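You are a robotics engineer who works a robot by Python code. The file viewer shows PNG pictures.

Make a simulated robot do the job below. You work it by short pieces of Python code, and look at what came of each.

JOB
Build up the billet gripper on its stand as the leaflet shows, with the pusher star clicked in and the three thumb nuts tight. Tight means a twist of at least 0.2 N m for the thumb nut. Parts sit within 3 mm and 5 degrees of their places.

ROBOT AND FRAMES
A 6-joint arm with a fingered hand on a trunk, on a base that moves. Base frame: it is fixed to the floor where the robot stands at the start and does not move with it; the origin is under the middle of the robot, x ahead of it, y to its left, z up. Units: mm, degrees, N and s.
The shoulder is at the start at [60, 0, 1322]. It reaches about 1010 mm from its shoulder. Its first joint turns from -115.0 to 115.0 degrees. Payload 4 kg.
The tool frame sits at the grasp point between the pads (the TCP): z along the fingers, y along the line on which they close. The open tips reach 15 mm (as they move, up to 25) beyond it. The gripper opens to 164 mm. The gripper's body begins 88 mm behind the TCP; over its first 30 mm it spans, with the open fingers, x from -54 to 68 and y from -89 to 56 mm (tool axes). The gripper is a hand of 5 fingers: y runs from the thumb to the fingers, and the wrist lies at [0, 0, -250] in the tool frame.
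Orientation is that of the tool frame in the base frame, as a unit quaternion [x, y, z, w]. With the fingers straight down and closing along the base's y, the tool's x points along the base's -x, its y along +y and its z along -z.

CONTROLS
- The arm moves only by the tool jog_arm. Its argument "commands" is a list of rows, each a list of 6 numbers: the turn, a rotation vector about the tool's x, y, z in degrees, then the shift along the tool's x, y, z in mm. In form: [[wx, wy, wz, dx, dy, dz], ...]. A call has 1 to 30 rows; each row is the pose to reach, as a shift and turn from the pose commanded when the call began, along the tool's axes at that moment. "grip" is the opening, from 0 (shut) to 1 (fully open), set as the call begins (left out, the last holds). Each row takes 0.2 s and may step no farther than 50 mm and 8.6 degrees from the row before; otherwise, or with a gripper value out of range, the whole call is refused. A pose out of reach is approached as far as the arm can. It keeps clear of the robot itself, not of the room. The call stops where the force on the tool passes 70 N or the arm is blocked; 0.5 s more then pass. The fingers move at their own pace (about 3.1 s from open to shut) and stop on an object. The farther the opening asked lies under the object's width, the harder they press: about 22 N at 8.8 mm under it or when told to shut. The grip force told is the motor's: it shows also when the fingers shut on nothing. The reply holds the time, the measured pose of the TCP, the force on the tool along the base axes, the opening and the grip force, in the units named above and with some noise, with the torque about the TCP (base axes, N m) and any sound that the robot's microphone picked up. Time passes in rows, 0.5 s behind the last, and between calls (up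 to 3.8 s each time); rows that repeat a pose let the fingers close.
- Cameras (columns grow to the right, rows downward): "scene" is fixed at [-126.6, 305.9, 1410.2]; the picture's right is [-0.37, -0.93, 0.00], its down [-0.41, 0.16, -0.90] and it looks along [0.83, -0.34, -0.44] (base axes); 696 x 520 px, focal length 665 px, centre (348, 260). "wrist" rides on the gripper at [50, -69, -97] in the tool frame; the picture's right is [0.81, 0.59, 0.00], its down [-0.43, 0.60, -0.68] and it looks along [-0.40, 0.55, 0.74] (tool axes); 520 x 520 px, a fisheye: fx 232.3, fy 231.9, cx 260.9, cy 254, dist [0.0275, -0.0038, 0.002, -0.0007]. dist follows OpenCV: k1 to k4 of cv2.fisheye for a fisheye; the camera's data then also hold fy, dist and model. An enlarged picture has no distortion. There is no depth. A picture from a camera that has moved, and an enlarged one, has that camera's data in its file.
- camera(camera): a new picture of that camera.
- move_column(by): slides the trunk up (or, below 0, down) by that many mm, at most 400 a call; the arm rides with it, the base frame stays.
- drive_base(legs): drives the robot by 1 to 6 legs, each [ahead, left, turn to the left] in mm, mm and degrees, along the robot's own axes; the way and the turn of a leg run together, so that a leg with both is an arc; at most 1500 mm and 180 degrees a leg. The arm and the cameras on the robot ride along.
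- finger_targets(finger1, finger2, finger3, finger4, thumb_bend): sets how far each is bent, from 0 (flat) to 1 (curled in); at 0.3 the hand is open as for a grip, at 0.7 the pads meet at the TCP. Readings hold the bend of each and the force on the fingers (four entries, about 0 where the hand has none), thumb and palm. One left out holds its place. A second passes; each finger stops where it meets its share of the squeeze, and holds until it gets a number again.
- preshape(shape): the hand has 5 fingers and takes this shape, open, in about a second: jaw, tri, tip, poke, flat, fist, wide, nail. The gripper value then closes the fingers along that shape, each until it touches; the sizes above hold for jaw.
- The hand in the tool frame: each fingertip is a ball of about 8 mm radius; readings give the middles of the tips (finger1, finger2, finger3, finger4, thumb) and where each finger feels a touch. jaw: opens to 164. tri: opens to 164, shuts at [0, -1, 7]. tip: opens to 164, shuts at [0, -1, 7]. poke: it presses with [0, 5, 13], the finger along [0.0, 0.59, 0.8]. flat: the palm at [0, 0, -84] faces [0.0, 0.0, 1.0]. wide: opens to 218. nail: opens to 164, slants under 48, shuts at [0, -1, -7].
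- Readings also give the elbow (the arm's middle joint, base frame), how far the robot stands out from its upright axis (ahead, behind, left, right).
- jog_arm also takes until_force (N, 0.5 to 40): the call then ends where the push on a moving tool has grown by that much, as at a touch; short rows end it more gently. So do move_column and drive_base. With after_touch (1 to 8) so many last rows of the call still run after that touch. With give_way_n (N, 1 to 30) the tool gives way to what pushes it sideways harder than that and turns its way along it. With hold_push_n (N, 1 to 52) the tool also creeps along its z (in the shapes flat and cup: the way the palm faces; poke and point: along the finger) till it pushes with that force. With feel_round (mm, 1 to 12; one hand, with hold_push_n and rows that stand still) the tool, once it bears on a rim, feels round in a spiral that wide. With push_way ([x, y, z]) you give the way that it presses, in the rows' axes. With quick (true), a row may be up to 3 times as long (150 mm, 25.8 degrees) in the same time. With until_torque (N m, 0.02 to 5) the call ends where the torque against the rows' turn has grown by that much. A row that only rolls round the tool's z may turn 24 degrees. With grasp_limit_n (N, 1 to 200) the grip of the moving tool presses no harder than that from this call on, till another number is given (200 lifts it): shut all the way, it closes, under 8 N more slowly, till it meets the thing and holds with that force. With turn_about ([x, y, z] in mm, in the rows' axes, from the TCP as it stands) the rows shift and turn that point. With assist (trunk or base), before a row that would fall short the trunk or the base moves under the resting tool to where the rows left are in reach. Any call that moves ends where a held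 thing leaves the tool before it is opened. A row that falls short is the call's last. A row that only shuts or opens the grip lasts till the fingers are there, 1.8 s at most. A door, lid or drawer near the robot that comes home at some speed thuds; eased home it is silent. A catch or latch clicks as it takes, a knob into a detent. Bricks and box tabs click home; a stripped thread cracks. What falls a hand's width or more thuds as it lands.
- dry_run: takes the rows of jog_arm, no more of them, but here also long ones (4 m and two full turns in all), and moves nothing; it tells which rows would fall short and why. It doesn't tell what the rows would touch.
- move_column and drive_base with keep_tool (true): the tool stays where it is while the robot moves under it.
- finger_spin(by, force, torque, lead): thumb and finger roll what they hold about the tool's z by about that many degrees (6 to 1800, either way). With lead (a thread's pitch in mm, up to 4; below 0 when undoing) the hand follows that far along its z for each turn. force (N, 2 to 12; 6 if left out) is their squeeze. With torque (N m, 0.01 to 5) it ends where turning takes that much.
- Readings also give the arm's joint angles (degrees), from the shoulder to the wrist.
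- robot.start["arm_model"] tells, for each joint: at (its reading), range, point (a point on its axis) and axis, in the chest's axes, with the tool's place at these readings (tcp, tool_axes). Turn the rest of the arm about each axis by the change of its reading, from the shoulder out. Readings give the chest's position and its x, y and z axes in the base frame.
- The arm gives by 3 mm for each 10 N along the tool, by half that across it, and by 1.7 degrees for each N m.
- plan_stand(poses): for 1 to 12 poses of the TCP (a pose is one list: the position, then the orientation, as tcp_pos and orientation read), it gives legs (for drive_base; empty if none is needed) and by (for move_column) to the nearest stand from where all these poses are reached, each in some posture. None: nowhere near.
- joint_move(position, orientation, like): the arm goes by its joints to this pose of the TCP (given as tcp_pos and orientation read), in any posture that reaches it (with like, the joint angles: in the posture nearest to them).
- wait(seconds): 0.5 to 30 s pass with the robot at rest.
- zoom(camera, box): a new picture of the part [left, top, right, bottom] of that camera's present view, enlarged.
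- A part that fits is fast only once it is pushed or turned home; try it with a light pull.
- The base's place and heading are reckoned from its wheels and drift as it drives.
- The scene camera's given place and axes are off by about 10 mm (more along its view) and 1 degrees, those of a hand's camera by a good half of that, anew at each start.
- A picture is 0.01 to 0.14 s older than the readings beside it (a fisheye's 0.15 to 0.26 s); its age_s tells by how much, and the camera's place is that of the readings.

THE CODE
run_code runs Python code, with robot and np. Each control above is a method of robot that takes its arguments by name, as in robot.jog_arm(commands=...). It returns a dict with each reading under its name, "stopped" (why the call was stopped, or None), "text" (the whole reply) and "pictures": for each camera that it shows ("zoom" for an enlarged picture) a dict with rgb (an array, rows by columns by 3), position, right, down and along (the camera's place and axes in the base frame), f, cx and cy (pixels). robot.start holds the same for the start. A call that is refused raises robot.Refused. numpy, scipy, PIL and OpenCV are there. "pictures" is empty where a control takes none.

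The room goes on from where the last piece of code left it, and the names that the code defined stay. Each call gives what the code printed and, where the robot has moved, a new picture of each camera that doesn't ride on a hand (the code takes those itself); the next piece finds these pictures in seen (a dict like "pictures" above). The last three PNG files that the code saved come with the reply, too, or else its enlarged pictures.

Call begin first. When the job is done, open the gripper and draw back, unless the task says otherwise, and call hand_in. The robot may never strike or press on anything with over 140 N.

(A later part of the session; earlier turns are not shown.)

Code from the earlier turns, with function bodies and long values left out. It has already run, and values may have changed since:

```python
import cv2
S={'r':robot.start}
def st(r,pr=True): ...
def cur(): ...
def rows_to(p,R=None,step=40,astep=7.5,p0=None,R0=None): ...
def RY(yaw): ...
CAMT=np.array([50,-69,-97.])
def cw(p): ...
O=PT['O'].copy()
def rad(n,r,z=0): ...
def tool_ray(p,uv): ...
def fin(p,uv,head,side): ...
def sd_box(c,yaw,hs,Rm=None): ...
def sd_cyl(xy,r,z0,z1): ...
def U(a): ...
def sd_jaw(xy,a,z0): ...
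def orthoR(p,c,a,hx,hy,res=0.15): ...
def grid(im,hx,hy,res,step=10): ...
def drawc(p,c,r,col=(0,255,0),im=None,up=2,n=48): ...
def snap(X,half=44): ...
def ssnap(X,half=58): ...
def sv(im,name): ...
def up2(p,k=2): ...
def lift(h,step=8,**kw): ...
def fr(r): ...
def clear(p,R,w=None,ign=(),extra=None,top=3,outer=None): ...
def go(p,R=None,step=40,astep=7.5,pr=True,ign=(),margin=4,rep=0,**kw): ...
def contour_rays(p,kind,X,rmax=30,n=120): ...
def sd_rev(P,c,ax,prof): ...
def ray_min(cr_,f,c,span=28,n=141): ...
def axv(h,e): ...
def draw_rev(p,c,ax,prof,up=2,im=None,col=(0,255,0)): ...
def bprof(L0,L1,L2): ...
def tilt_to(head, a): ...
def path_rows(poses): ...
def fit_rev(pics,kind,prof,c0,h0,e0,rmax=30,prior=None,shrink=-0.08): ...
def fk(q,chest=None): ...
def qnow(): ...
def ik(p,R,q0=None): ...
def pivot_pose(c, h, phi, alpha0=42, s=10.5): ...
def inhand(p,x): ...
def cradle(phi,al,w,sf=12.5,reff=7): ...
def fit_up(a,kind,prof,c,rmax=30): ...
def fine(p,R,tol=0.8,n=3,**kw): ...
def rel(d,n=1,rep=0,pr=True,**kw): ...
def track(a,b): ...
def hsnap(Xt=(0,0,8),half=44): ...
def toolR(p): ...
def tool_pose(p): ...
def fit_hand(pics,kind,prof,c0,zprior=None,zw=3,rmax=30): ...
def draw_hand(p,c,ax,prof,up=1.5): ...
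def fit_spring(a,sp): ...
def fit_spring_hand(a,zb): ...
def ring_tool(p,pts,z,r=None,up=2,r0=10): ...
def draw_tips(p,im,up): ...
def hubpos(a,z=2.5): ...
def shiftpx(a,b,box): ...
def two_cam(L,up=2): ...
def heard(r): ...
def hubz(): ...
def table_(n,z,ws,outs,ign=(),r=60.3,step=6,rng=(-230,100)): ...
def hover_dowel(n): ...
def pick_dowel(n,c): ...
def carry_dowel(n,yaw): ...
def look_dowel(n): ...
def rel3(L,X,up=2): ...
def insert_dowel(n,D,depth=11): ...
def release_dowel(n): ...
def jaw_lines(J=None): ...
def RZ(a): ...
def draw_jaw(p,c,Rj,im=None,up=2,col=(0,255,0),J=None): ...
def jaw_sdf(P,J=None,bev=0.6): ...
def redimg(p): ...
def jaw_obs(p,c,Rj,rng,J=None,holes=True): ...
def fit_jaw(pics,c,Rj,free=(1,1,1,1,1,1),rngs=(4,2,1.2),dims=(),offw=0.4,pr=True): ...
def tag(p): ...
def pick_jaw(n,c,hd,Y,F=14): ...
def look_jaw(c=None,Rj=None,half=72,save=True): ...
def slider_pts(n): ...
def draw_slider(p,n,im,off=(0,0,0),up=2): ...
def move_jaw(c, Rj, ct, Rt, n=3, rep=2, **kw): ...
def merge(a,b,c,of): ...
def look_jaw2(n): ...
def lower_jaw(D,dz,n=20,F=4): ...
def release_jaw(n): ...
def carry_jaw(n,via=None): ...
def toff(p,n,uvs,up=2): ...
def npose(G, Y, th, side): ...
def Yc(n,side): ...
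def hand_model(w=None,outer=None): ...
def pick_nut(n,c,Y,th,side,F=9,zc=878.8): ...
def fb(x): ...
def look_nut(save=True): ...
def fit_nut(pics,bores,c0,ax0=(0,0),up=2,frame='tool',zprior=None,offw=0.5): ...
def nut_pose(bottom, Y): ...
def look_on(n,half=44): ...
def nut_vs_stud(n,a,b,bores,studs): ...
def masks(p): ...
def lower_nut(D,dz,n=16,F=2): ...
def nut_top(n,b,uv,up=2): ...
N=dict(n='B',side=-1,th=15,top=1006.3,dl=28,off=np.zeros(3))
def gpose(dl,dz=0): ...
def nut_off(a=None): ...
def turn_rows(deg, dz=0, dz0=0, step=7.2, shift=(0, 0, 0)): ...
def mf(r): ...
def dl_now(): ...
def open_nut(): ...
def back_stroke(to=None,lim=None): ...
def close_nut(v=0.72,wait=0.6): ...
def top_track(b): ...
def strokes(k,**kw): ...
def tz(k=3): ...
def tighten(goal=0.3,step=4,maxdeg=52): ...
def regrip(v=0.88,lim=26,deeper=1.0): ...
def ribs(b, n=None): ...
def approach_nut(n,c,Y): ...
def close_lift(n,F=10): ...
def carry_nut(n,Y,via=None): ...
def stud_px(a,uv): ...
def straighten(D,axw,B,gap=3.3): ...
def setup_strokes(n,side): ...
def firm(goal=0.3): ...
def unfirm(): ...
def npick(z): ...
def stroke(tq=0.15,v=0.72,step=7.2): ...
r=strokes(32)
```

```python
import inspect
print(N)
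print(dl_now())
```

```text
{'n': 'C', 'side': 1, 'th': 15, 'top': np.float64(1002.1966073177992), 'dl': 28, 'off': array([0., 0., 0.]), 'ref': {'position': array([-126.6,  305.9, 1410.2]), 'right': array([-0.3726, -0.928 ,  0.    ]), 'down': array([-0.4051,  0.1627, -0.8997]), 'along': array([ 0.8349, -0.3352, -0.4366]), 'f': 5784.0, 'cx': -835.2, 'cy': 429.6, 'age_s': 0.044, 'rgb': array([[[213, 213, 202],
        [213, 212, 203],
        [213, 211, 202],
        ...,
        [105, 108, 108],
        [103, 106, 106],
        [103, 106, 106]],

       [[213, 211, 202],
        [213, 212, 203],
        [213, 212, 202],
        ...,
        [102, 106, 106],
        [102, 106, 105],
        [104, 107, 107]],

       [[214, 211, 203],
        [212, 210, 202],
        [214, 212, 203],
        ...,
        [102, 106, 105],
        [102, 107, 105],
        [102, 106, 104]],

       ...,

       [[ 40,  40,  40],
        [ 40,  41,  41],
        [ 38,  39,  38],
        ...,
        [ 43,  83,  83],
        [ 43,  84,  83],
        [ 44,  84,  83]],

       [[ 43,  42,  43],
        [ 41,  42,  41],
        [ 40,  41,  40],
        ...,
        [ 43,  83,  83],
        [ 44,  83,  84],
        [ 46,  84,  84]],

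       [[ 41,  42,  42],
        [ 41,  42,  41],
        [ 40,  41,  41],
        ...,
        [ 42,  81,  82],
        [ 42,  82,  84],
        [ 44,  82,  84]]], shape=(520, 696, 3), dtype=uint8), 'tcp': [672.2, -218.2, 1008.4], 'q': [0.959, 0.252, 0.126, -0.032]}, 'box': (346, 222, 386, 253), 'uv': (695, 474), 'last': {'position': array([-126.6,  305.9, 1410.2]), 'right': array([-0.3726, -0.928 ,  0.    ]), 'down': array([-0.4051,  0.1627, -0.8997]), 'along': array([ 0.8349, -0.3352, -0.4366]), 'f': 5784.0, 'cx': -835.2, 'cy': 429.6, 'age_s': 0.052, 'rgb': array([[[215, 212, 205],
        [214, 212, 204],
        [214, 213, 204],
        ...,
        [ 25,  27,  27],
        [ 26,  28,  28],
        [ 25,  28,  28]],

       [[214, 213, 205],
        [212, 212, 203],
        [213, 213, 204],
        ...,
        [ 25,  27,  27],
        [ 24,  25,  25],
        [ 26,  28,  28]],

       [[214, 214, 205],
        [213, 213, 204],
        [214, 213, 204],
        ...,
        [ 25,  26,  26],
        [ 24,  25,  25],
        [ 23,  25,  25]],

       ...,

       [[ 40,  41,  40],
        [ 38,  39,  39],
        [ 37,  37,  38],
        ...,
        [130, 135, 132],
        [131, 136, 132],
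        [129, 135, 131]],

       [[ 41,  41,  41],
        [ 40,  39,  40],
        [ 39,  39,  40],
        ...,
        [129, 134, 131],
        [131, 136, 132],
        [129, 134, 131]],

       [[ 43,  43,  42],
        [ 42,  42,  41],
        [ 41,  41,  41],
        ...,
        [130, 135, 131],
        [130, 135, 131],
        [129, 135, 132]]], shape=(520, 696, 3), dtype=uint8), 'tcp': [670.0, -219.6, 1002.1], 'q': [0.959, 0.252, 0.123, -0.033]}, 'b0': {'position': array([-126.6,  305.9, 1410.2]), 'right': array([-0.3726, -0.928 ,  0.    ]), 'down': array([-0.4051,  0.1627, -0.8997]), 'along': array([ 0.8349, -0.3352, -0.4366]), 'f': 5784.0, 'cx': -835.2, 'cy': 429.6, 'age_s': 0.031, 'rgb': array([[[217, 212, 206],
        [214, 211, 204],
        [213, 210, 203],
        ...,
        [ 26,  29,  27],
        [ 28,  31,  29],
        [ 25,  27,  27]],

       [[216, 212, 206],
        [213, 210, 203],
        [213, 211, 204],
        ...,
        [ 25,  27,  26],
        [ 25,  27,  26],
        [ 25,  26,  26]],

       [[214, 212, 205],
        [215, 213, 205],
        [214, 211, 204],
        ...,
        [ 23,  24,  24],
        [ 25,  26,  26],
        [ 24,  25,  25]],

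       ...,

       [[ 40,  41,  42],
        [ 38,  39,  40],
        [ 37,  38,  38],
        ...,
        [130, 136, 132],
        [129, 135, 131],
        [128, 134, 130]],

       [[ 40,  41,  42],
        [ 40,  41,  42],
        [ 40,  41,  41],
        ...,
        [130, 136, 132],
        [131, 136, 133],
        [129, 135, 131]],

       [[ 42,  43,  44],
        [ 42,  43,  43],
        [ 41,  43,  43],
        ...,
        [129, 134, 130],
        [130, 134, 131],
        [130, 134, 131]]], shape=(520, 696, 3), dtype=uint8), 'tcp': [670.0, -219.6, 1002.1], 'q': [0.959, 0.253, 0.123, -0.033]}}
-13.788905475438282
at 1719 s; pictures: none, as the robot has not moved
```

```python
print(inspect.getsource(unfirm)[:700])
unfirm()
```

```text
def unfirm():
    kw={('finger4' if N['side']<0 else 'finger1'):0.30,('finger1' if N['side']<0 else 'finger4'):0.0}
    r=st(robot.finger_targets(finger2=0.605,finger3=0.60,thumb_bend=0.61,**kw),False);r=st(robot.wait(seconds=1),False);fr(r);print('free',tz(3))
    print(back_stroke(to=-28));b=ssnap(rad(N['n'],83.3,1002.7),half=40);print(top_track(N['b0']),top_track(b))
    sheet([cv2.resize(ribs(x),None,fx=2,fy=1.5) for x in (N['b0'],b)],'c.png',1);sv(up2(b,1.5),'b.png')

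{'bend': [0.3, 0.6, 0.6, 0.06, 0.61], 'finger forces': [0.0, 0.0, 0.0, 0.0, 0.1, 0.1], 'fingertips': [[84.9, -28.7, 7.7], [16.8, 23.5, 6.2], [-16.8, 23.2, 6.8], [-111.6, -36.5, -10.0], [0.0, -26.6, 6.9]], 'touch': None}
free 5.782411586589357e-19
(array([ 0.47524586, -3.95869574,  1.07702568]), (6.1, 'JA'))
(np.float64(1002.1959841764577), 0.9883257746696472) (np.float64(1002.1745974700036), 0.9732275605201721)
at 1723 s; pictures: scene, c.png, b.png
```

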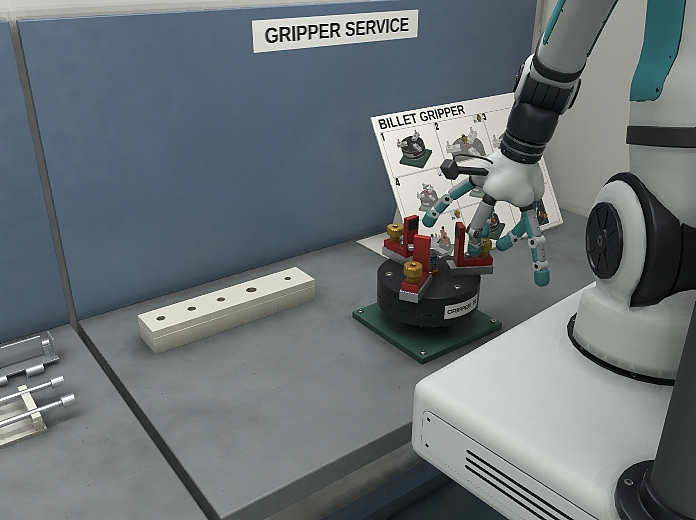

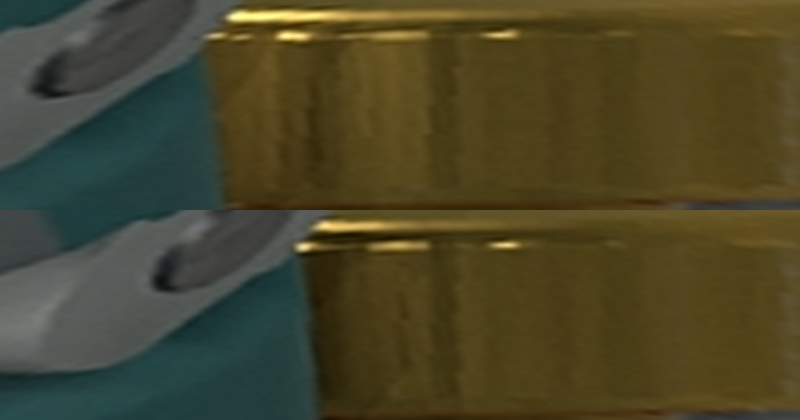

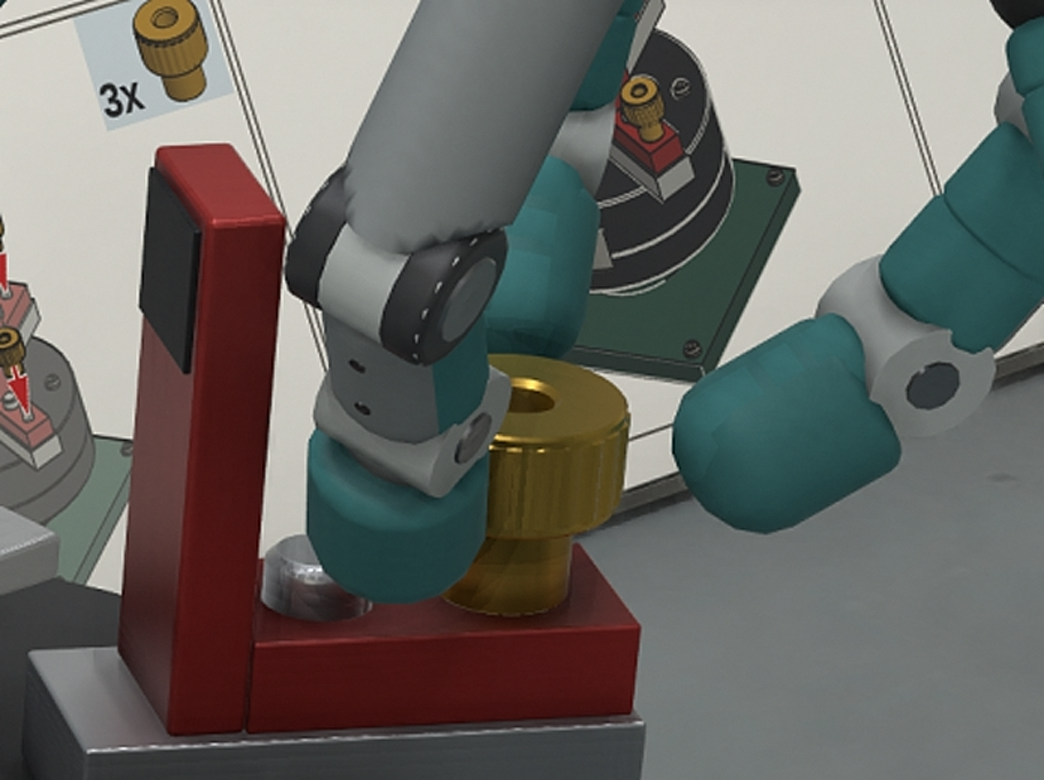

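```python
try:
    firm()
except AssertionError as e:
    print('assert',e, dl_now())
```

```text
[-0.6  1.8 -0.5] (6.4, 'JA')
(5.9, 'JB')
t 1728.1 stop None pos [670.3, -221.7, 1001.4] q [0.839, 0.528, 0.109, -0.071] F [-2.9, 1.6, -0.2] T [-0.02, 0.04, 0.04] w 18.6 ff 21.3
t 1730.1 stop None pos [670.3, -221.7, 1001.3] q [0.839, 0.528, 0.109, -0.071] F [-2.2, 2.0, -0.6] T [-0.03, 0.06, 0.03] w 18.6 ff 22.1
{'bend': [0.27, 0.65, 0.65, 0.23, 0.66], 'finger forces': [0.1, 11.9, 11.0, 0.0, 22.3, 0.1], 'fingertips': [[88.8, -29.1, 5.4], [11.3, 14.5, 7.1], [-11.1, 14.9, 5.9], [-94.5, -29.7, 3.5], [0.5, -15.4, 5.3]], 'touch': [None, [7.3, 9.8, 5.9], [-6.9, 11.0, 7.1], None, [0.1, -11.4, 6.7]]}
[(7.0, 'JC'), (7.2, 'JC'), (7.4, 'JC'), (7.7, 'JC'), (4.0, 'JA'), (3.5, 'JA')]
T0 0.04
3 dl 4.3 Tz 0.113 F [-4.1, -1.2, 0.3] ff [12.7, 12.0, 22.2] None []
6 dl 1.4 Tz 0.14 F [-3.1, 0.7, 0.1] ff [13.5, 11.8, 22.7] None []
9 dl -1.8 Tz 0.127 F [-1.4, 0.8, 0.2] ff [13.0, 12.2, 21.6] None []
12 dl -4.6 Tz 0.14 F [-3.0, -0.1, -0.2] ff [12.5, 12.1, 22.0] None []
15 dl -7.8 Tz 0.183 F [-2.5, 1.3, -0.1] ff [13.1, 11.7, 22.4] None []
18 dl -10.9 Tz 0.15 F [-2.5, 0.3, -0.1] ff [13.8, 12.6, 21.8] None []
21 dl -13.6 Tz 0.2 F [-1.6, 1.6, -0.6] ff [14.1, 11.5, 21.9] None []
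24 dl -16.9 Tz 0.187 F [-1.4, 0.7, -0.4] ff [14.2, 11.9, 22.2] None []
27 dl -19.8 Tz 0.21 F [-1.5, 1.4, 0.4] ff [14.2, 12.2, 22.5] None []
30 dl -22.7 Tz 0.207 F [-2.0, 1.5, 0.4] ff [14.4, 12.1, 22.9] None []
33 dl -25.7 Tz 0.24 F [-0.9, 1.3, 0.5] ff [14.3, 12.7, 23.1] None []
(np.float64(1001.8287103975304), 0.4961015284061432)
{'bend': [0.27, 0.65, 0.65, 0.23, 0.66], 'finger forces': [0.1, 14.5, 12.4, 0.0, 22.8, 0.0], 'fingertips': [[88.8, -29.1, 5.4], [11.3, 13.6, 7.1], [-10.0, 14.9, 5.8], [-94.5, -29.7, 3.5], [0.5, -15.3, 7.2]], 'touch': [None, [7.8, 11.2, 5.8], [-8.0, 10.9, 6.5], None, [1.3, -12.2, 7.0]]}
held 0.22399999999999998 [-0.9, 1.9, 0.1] [0.0, 14.6, 12.3, 0.0, 22.6, 0.0]
at 1754 s; pictures: scene, a.png, b.png
```

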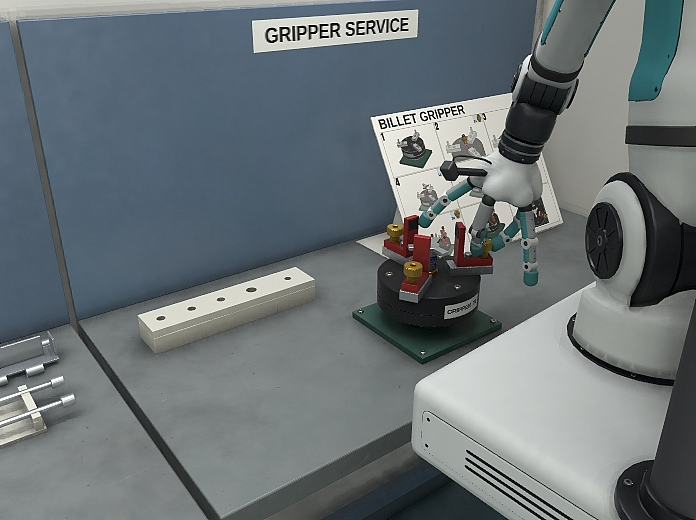

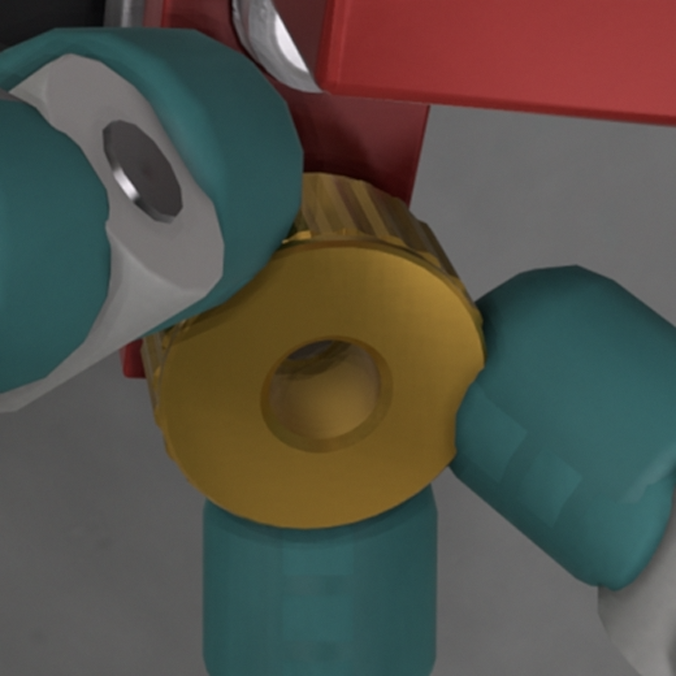

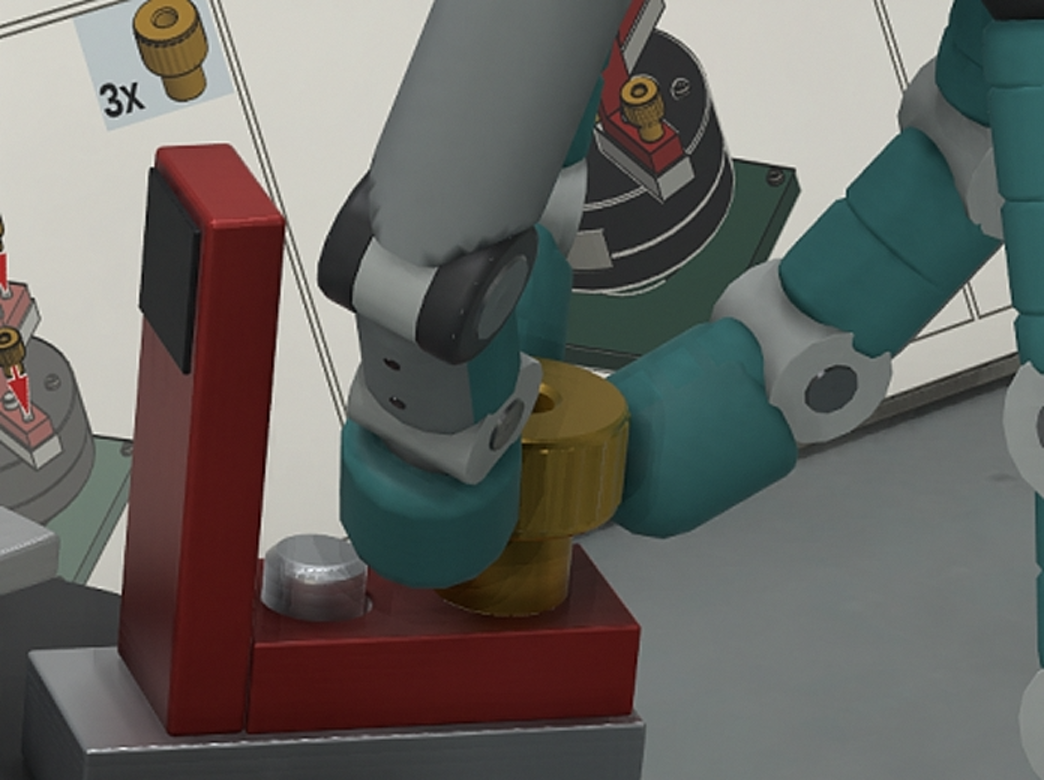

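```python
unfirm()
try:
    firm()
except AssertionError as e:
    print('assert',e, dl_now())
```

```text
{'bend': [0.3, 0.6, 0.6, 0.01, 0.61], 'finger forces': [0.1, 0.0, 0.0, 0.0, 0.0, 0.1], 'fingertips': [[85.4, -28.2, 6.1], [17.2, 23.7, 7.9], [-17.3, 24.1, 6.7], [-112.0, -36.3, -11.1], [-0.3, -27.2, 6.7]], 'touch': None}
free -0.01
(array([-1.48030436, -0.77233623,  0.96866385]), (5.1, 'JA'))
(np.float64(1002.1745249117203), 0.9747924208641052) (np.float64(1002.1422331093574), 0.9606216549873352)
[1.5 1.3 0.4] (6.9, 'JA')
(6.0, 'JB')
t 1763.8 stop None pos [670.8, -219.4, 1000.3] q [0.841, 0.526, 0.11, -0.07] F [2.0, 1.4, -0.3] T [-0.02, -0.01, -0.1] w 20.4 ff 22.1
t 1765.8 stop None pos [670.8, -219.5, 1000.2] q [0.841, 0.525, 0.111, -0.069] F [2.2, 1.7, 0.5] T [0.01, 0.02, -0.08] w 20.5 ff 22.1
{'bend': [0.27, 0.66, 0.65, 0.27, 0.65], 'finger forces': [0.0, 11.4, 13.6, 0.1, 20.0, 0.1], 'fingertips': [[89.2, -29.2, 5.6], [10.6, 14.0, 6.6], [-10.8, 15.6, 6.2], [-88.7, -29.1, 4.9], [0.5, -15.3, 5.4]], 'touch': [None, [6.5, 9.8, 6.9], [-9.4, 11.1, 6.2], None, [-2.6, -12.1, 5.0]]}
[(5.8, 'JC'), (5.8, 'JC'), (5.9, 'JC'), (6.1, 'JC'), (2.3, 'JA'), (1.0, 'JA')]
T0 -0.062
3 dl 3.8 Tz 0.013 F [2.6, 1.0, 0.1] ff [11.8, 13.5, 19.8] None []
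6 dl 1.1 Tz 0.073 F [2.8, 0.9, 0.1] ff [11.5, 13.2, 18.5] None []
9 dl -1.9 Tz 0.12 F [1.2, 1.4, -0.4] ff [10.1, 14.4, 19.0] None []
12 dl -4.8 Tz 0.177 F [3.7, 3.3, -0.7] ff [9.3, 15.4, 18.5] None []
15 dl -7.5 Tz 0.213 F [5.9, 3.3, -0.5] ff [9.0, 16.6, 18.8] None []
18 dl -10.7 Tz 0.247 F [4.2, 2.4, -0.6] ff [8.3, 18.4, 19.5] None []
21 dl -13.7 Tz 0.26 F [5.0, 2.1, 0.6] ff [7.9, 18.7, 20.4] None []
24 dl -16.7 Tz 0.26 F [5.2, 1.9, -0.4] ff [8.4, 18.5, 21.3] None []
27 dl -19.6 Tz 0.297 F [5.4, 1.6, 0.5] ff [8.2, 17.9, 21.4] None []
30 dl -22.9 Tz 0.197 F [-0.4, 2.2, 0.2] ff [9.7, 13.0, 17.5] None []
33 dl -25.9 Tz 0.063 F [-2.0, 1.3, -0.3] ff [15.0, 16.0, 16.5] None []
(np.float64(1001.7632885555408), 0.29086893796920776)
{'bend': [0.27, 0.65, 0.66, 0.28, 0.65], 'finger forces': [0.0, 16.5, 17.3, 0.0, 15.3, 0.0], 'fingertips': [[89.2, -30.0, 4.7], [11.2, 14.1, 5.8], [-13.3, 11.7, 4.8], [-88.7, -29.1, 4.9], [-0.2, -14.5, 5.8]], 'touch': [None, [8.0, 10.7, 6.0], [-9.4, 8.8, 5.5], None, [0.3, -10.3, 6.0]]}
held 0.030000000000000006 [-3.1, -0.1, 0.8] [0.1, 16.9, 17.8, 0.0, 15.5, 0.1]
at 1790 s; pictures: scene, c.png, a.png, b.png
```

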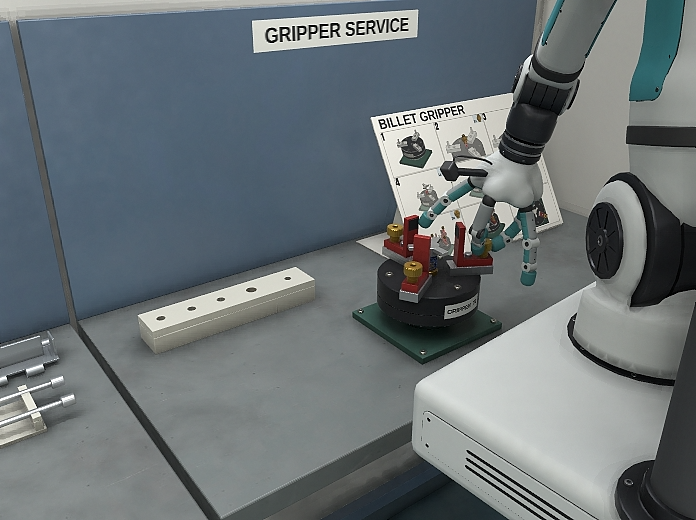

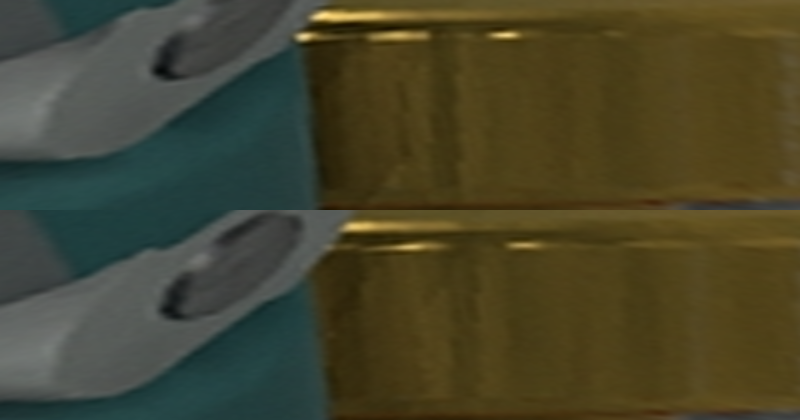

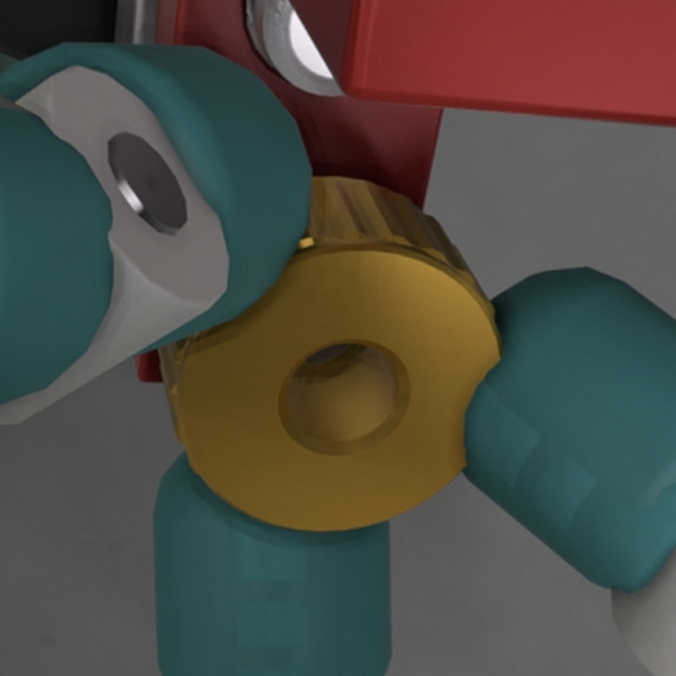

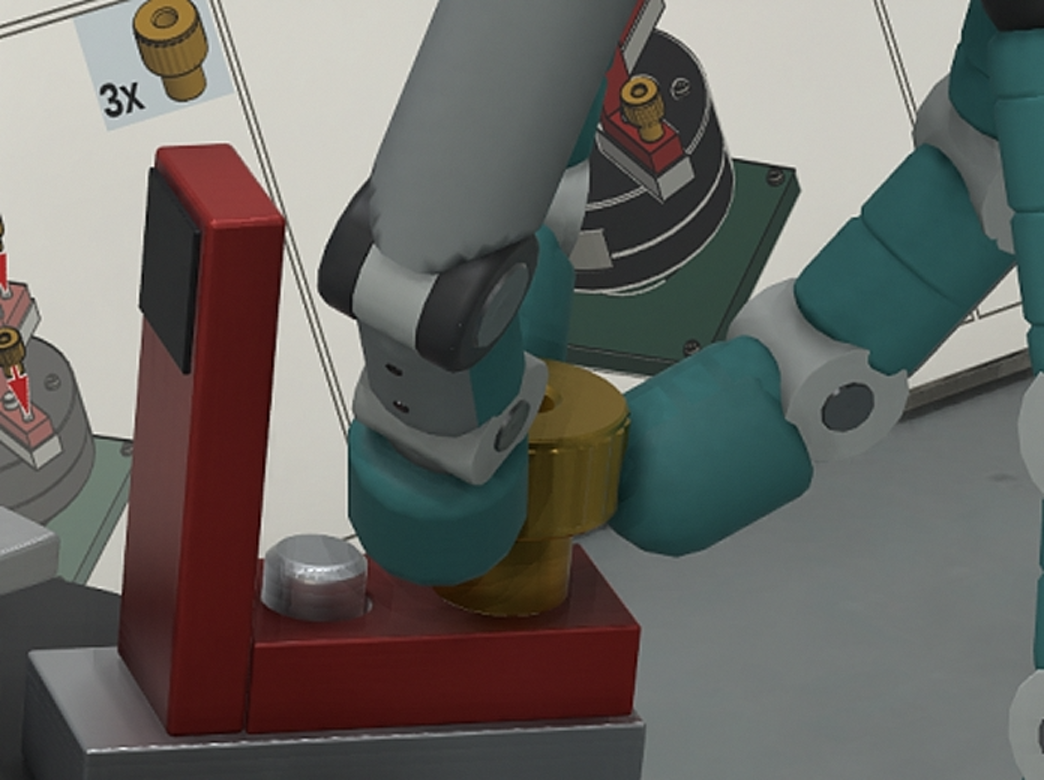

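```python
unfirm()
```

```text
{'bend': [0.3, 0.6, 0.6, 0.05, 0.61], 'finger forces': [0.0, 0.0, 0.1, 0.0, 0.0, 0.1], 'fingertips': [[86.2, -28.0, 6.1], [17.4, 23.1, 7.3], [-16.5, 22.2, 7.3], [-110.3, -36.0, -10.5], [0.8, -26.7, 7.4]], 'touch': None}
free -0.01
(array([ 0.38671928, -1.61406411,  0.47293094]), (4.2, 'JA'))
(np.float64(1002.14449021548), 0.9699508547782898) (np.float64(1002.1288599251403), 0.9686011075973511)
at 1793 s; pictures: scene, c.png, b.png
```

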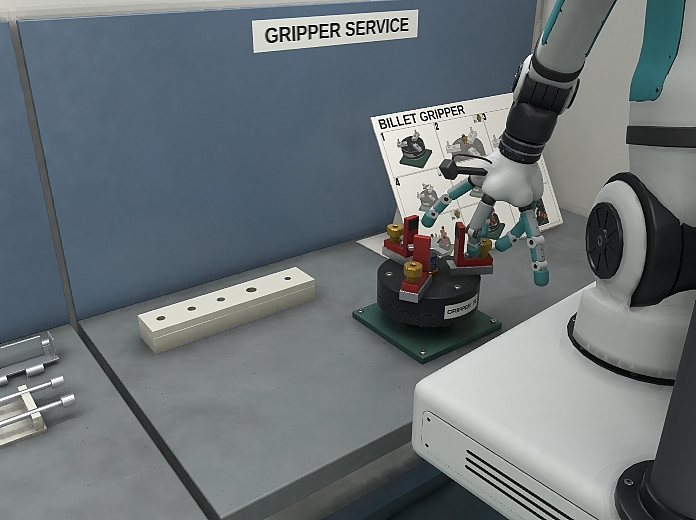

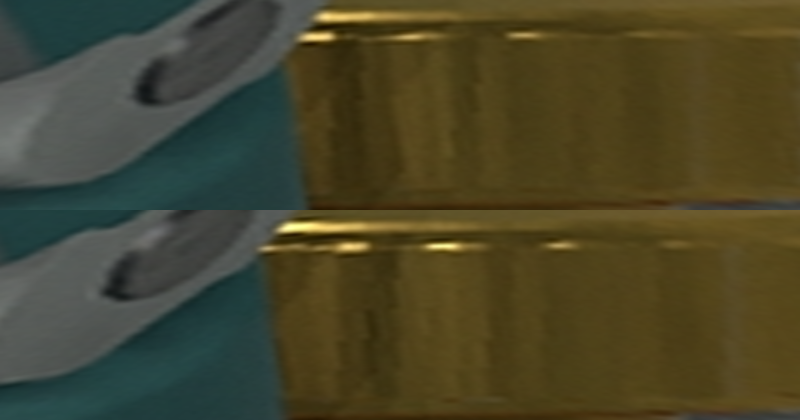

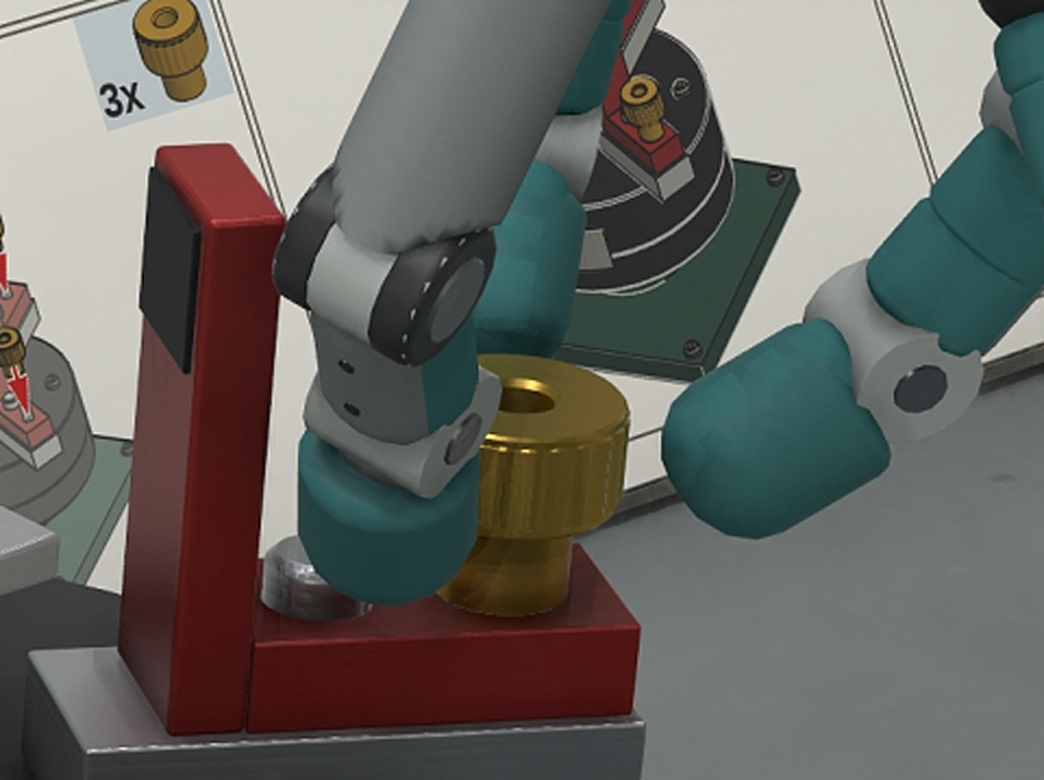

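```python
p,R=cur()
print([clear(p+np.array([0,0,dz]),R,None,['studC'],top=1)[0] for dz in (0,4,8,12,20,30,50,80)])
```

```text
[(6.6, 'JA'), (6.6, 'JA'), (6.6, 'JA'), (6.6, 'JA'), (8.6, 'JA'), (9.1, 'JC'), (15.4, 'JC'), (40.7, 'JC')]
at 1793 s; pictures: none, as the robot has not moved
```

```python
rel([0,0,12],3);rel([0,0,70],5)
print(S['r']['joint angles'] if 'joint angles' in S['r'] else S['r'].keys())
print(cur()[0],cur()[1].as_quat())
```

```text
t 1794.0 stop None pos [670.4, -220.1, 1013.4] q [0.959, 0.251, 0.127, -0.033] F [0.0, 0.4, 0.4] T [-0.02, 0.0, 0.05] w 71.0 ff 0.0
t 1795.5 stop None pos [670.5, -220.9, 1082.9] q [0.959, 0.251, 0.126, -0.034] F [-0.2, 0.0, -0.3] T [-0.02, 0.04, -0.02] w 71.0 ff 0.1
[37.4, -5.2, 0.0, 131.3, 15.7, 44.5, 33.1]
[ 670.5 -220.9 1082.9] [ 0.95913717  0.2510359   0.12601802 -0.03400486]
at 1795 s; pictures: scene
```

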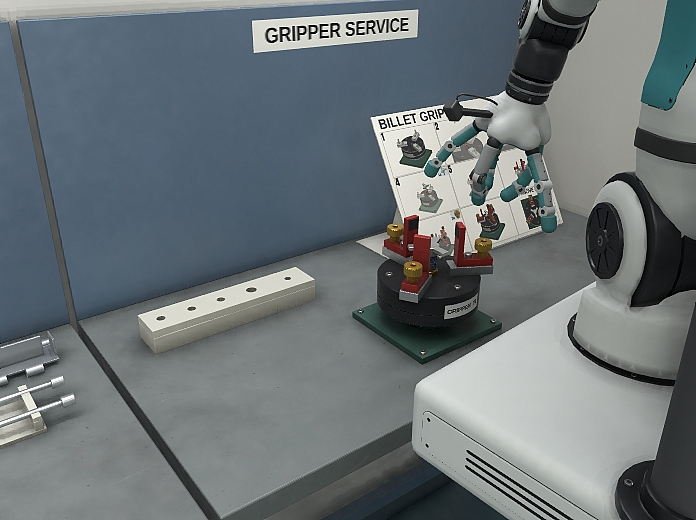

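```python
print(RY(-90).as_quat(), RY(-150).as_quat())
p,R=cur()
yaw=np.degrees(np.arctan2(*(R.apply([0,1,0])[[1,0]])));print(yaw, Yc('C',1))
```

```text
[0.70710678 0.70710678 0.         0.        ] [0.96592583 0.25881905 0.         0.        ]
-60.6510629820747 237.5
at 1795 s; pictures: none, as the robot has not moved
```

```python
Rv=RY(-140)
tp=np.array([O[0],O[1],0])-Rv.apply(CAMT)*[1,1,0]+[0,0,1095]
print(tp.round(1), clear(tp,Rv,None,[],top=3))
print(robot.dry_run(commands=rows_to(tp,Rv,40,7.5))['text'])
```

```text
[ 699.  -223.8 1095. ] [(49.1, 'JA'), (51.5, 'JC'), (80.6, 'NA')]
every row is in reach
fingertips at the last pose, as now bent (base frame): [[747.0, -147.0, 1090.0], [727.0, -231.0, 1089.0], [701.0, -253.0, 1089.0], [591.0, -267.0, 1106.0], [682.0, -203.0, 1089.0]]
at 1795 s; pictures: scene
```

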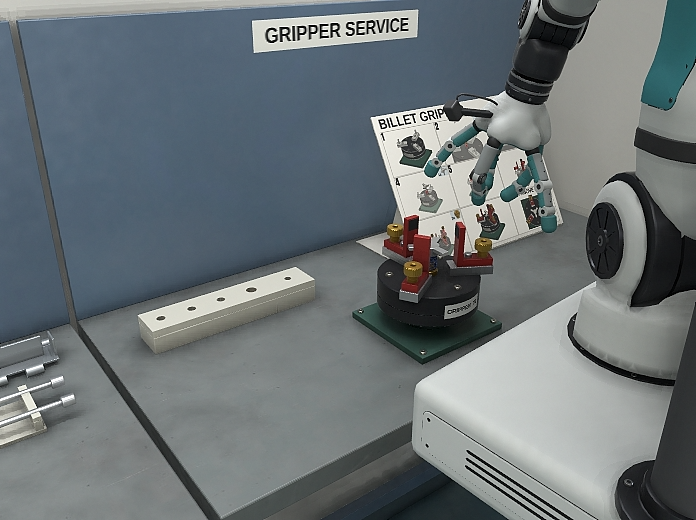

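```python
go(tp,Rv)
st(robot.wait(seconds=0.6),False)
w=robot.camera(camera='wrist')['pictures']['wrist'];sv(up2(w,1.8),'a.png')
z=snap(np.array([O[0],O[1],990]),half=125);sv(up2(z,1.9),'b.png')
```

```text
t 1797.1 stop None pos [699.9, -223.2, 1094.0] q [0.941, 0.339, 0.002, 0.004] F [0.1, -0.4, -1.0] T [0.0, 0.0, -0.02] w 71.0 ff 0.0
at 1798 s; pictures: scene, a.png, b.png
```

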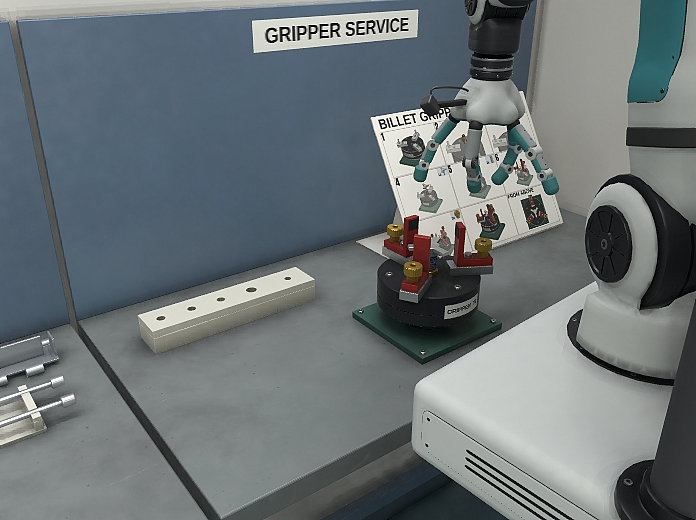

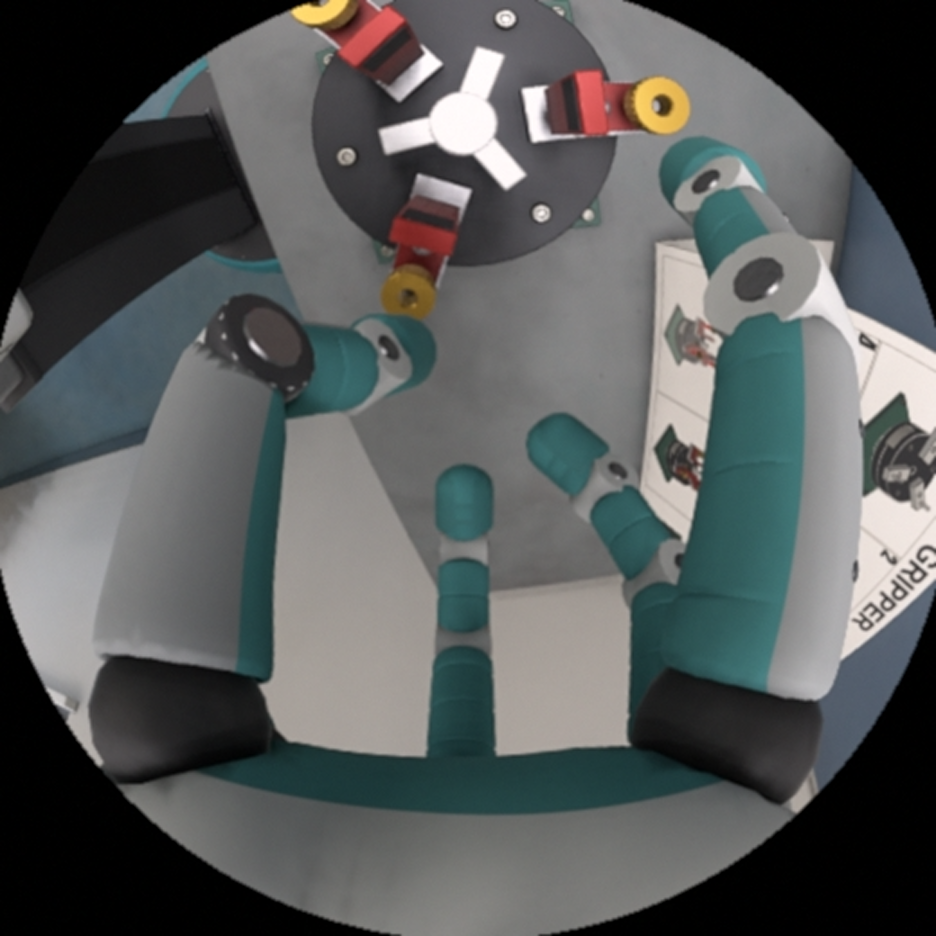

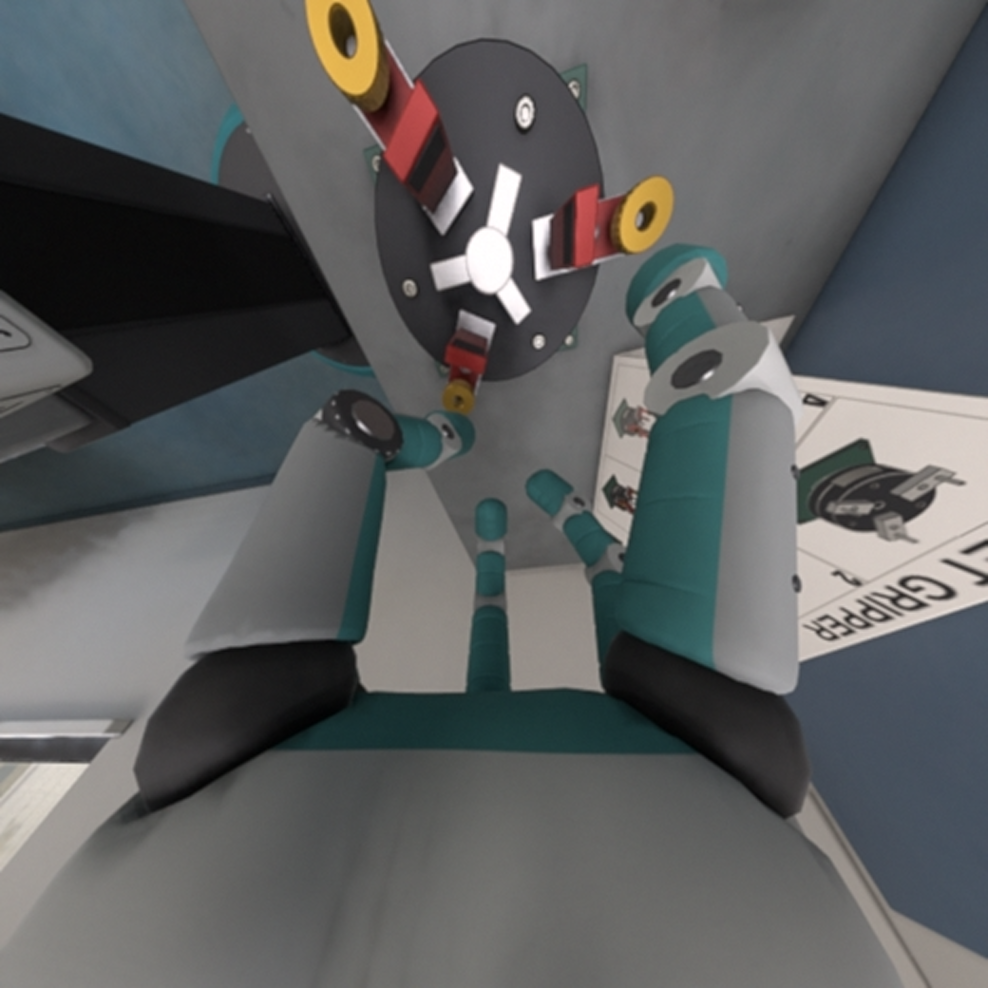

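```python
z=snap(np.array([O[0],O[1],990]),half=66)
def rect(p,zz,half=110,s=4.5):
    n=int(2*half*s);u,v=np.meshgrid(np.arange(n),np.arange(n))
    X=np.stack([O[0]+half-v/s,O[1]+half-u/s,np.full(u.shape,zz,float)],-1)-np.array(p['position'])
    d=X@np.array(p['along']);mx=p['cx']+p['f']*(X@np.array(p['right']))/d;my=p['cy']+p['f']*(X@np.array(p['down']))/d
    return cv2.remap(p['rgb'],mx.astype('f4'),my.astype('f4'),cv2.INTER_CUBIC)
im=rect(z,999.,half=60,s=8);sv(im,'a.png')
g=im.min(2)>215
nl,lab,stt,cen=cv2.connectedComponentsWithStats(g.astype('u1'))
k=lab[480,480];m=lab==k;vv,uu=np.nonzero(m);x=60-vv/8;y=60-uu/8;cx_,cy_=x.mean(),y.mean();print('star centre off',cx_,cy_)
a=np.arctan2(y-cy_,x-cx_);r_=np.hypot(x-cx_,y-cy_);sel=r_>20
print('star angle mod120',np.degrees(np.angle(np.exp(3j*a[sel]).mean()))/3%120)
sv(rect(z,1031.,half=70,s=7),'b.png')
```

```text
star centre off -1.1103473227206946 10.615326304183034
code188:13: RuntimeWarning: Mean of empty slice.
  print('star angle mod120',np.degrees(np.angle(np.exp(3j*a[sel]).mean()))/3%120)
numpy/_core/_methods.py:144: RuntimeWarning: invalid value encountered in scalar divide
  ret = ret.dtype.type(ret / rcount)
star angle mod120 nan
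at 1798 s; pictures: a.png, b.png
```

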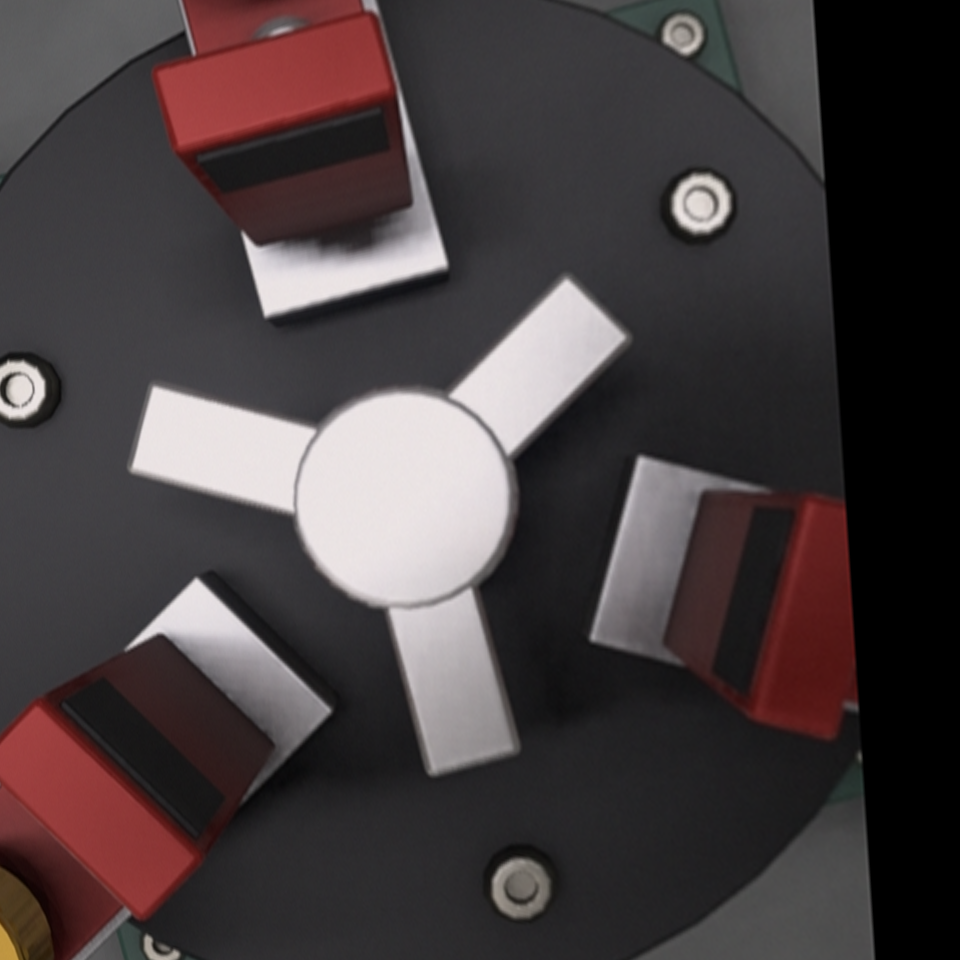

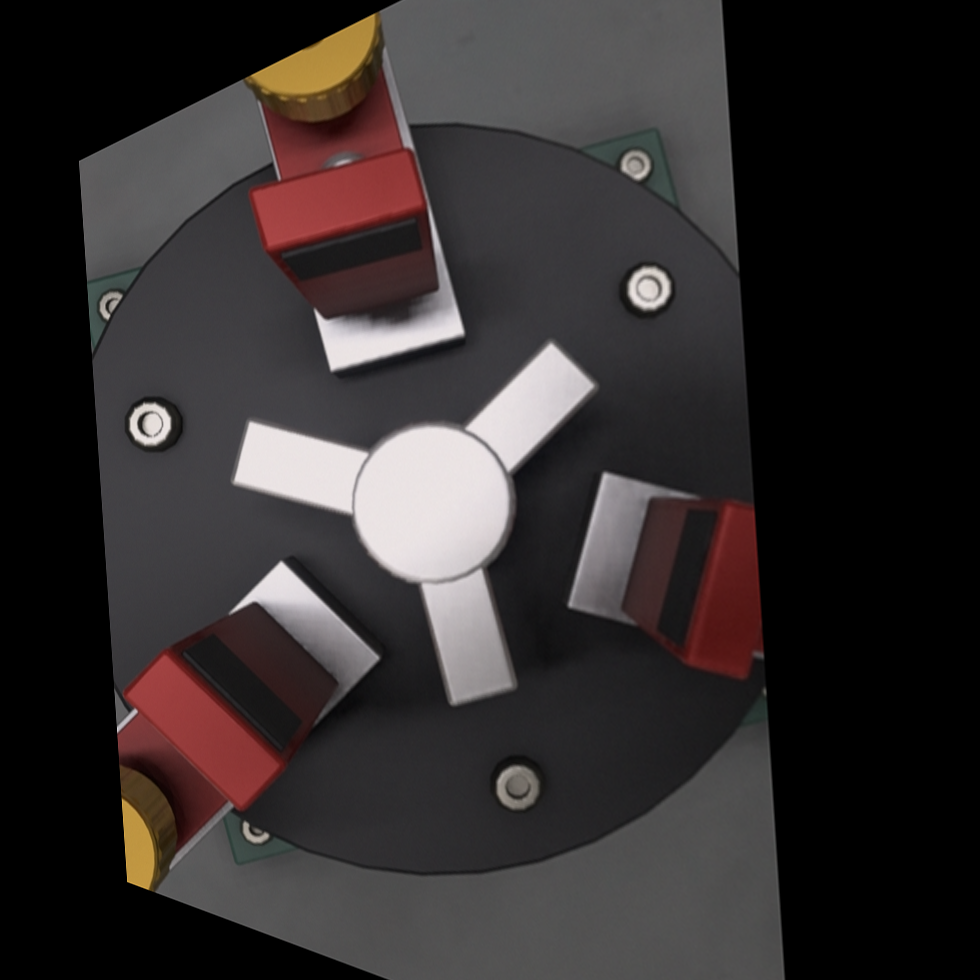

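```python
print(z['position'],z['along'],z['f'],z['cx'],z['cy'],z['rgb'].shape, CAMT, O)
s=robot.camera(camera='scene')['pictures']['scene']
s0=robot.start['pictures']['scene']
a=np.hstack([cv2.resize(x['rgb'][200:380,330:520],None,fx=3,fy=3,interpolation=cv2.INTER_CUBIC) for x in (s0,s)]);sv(a,'a.png')
g0=cv2.cvtColor(s0['rgb'],cv2.COLOR_RGB2GRAY).astype('f4');g1=cv2.cvtColor(s['rgb'],cv2.COLOR_RGB2GRAY).astype('f4')
for name,(u0,v0,u1,v1) in dict(plate=(348,300,470,365),rack=(130,260,320,355),sign=(245,5,425,58)).items():
    res=cv2.matchTemplate(g1[v0-5:v1+5,u0-5:u1+5],g0[v0:v1,u0:u1],cv2.TM_CCOEFF_NORMED);print(name,np.array(np.unravel_index(res.argmax(),res.shape))-5,res.max())
```

```text
[ 693.2 -136.9 1190.8] [ 0.0477 -0.6783 -0.7332] 406.3 269.2 744.7 (520, 520, 3) [ 50. -69. -97.] [ 692.98283343 -138.79792207  949.98111409]
plate [5 5] 0.45615596
rack [0 0] 0.8783336
sign [0 0] 0.9991987
at 1798 s; pictures: a.png
```

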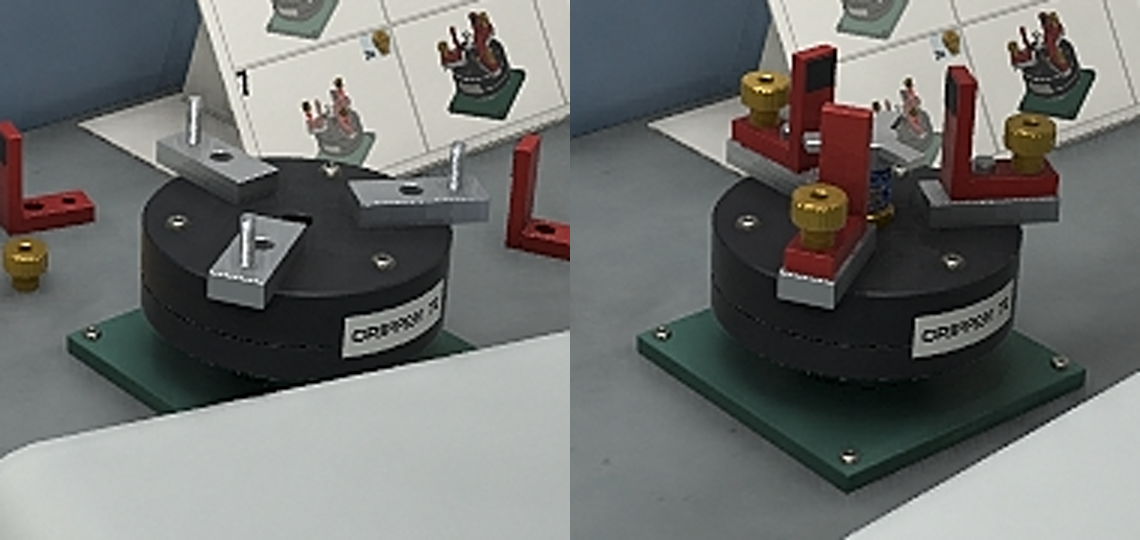

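```python
zc=cw(z);zc['rgb']=z['rgb']
im=rect(zc,999.,half=60,s=8)
g=(im.min(2)>140)
g=cv2.morphologyEx(g.astype('u1'),cv2.MORPH_CLOSE,np.ones((13,13),'u1'))
nl,lab,stt,cen=cv2.connectedComponentsWithStats(g)
k=lab[480,480];m=lab==k;vv,uu=np.nonzero(m);x=60-vv/8;y=60-uu/8;cx_,cy_=x.mean(),y.mean();print('star centre off',cx_,cy_)
a=np.arctan2(y-cy_,x-cx_);r_=np.hypot(x-cx_,y-cy_);sel=r_>20
print('star angle mod120',np.degrees(np.angle(np.exp(3j*a[sel]).mean()))/3%120)
sv(im,'a.png')
im2=rect(zc,1031.,half=70,s=7)
for n in 'ABC':
    X=rad(n,44.6,1031);cv2.circle(im2,(int((70-(X[1]-O[1]))*7),int((70-(X[0]-O[0]))*7)),6,(0,255,0),2)
sv(im2,'b.png')
```

```text
star centre off -0.3656252045826514 1.378402618657938
star angle mod120 74.84761310686201
at 1798 s; pictures: a.png, b.png
```

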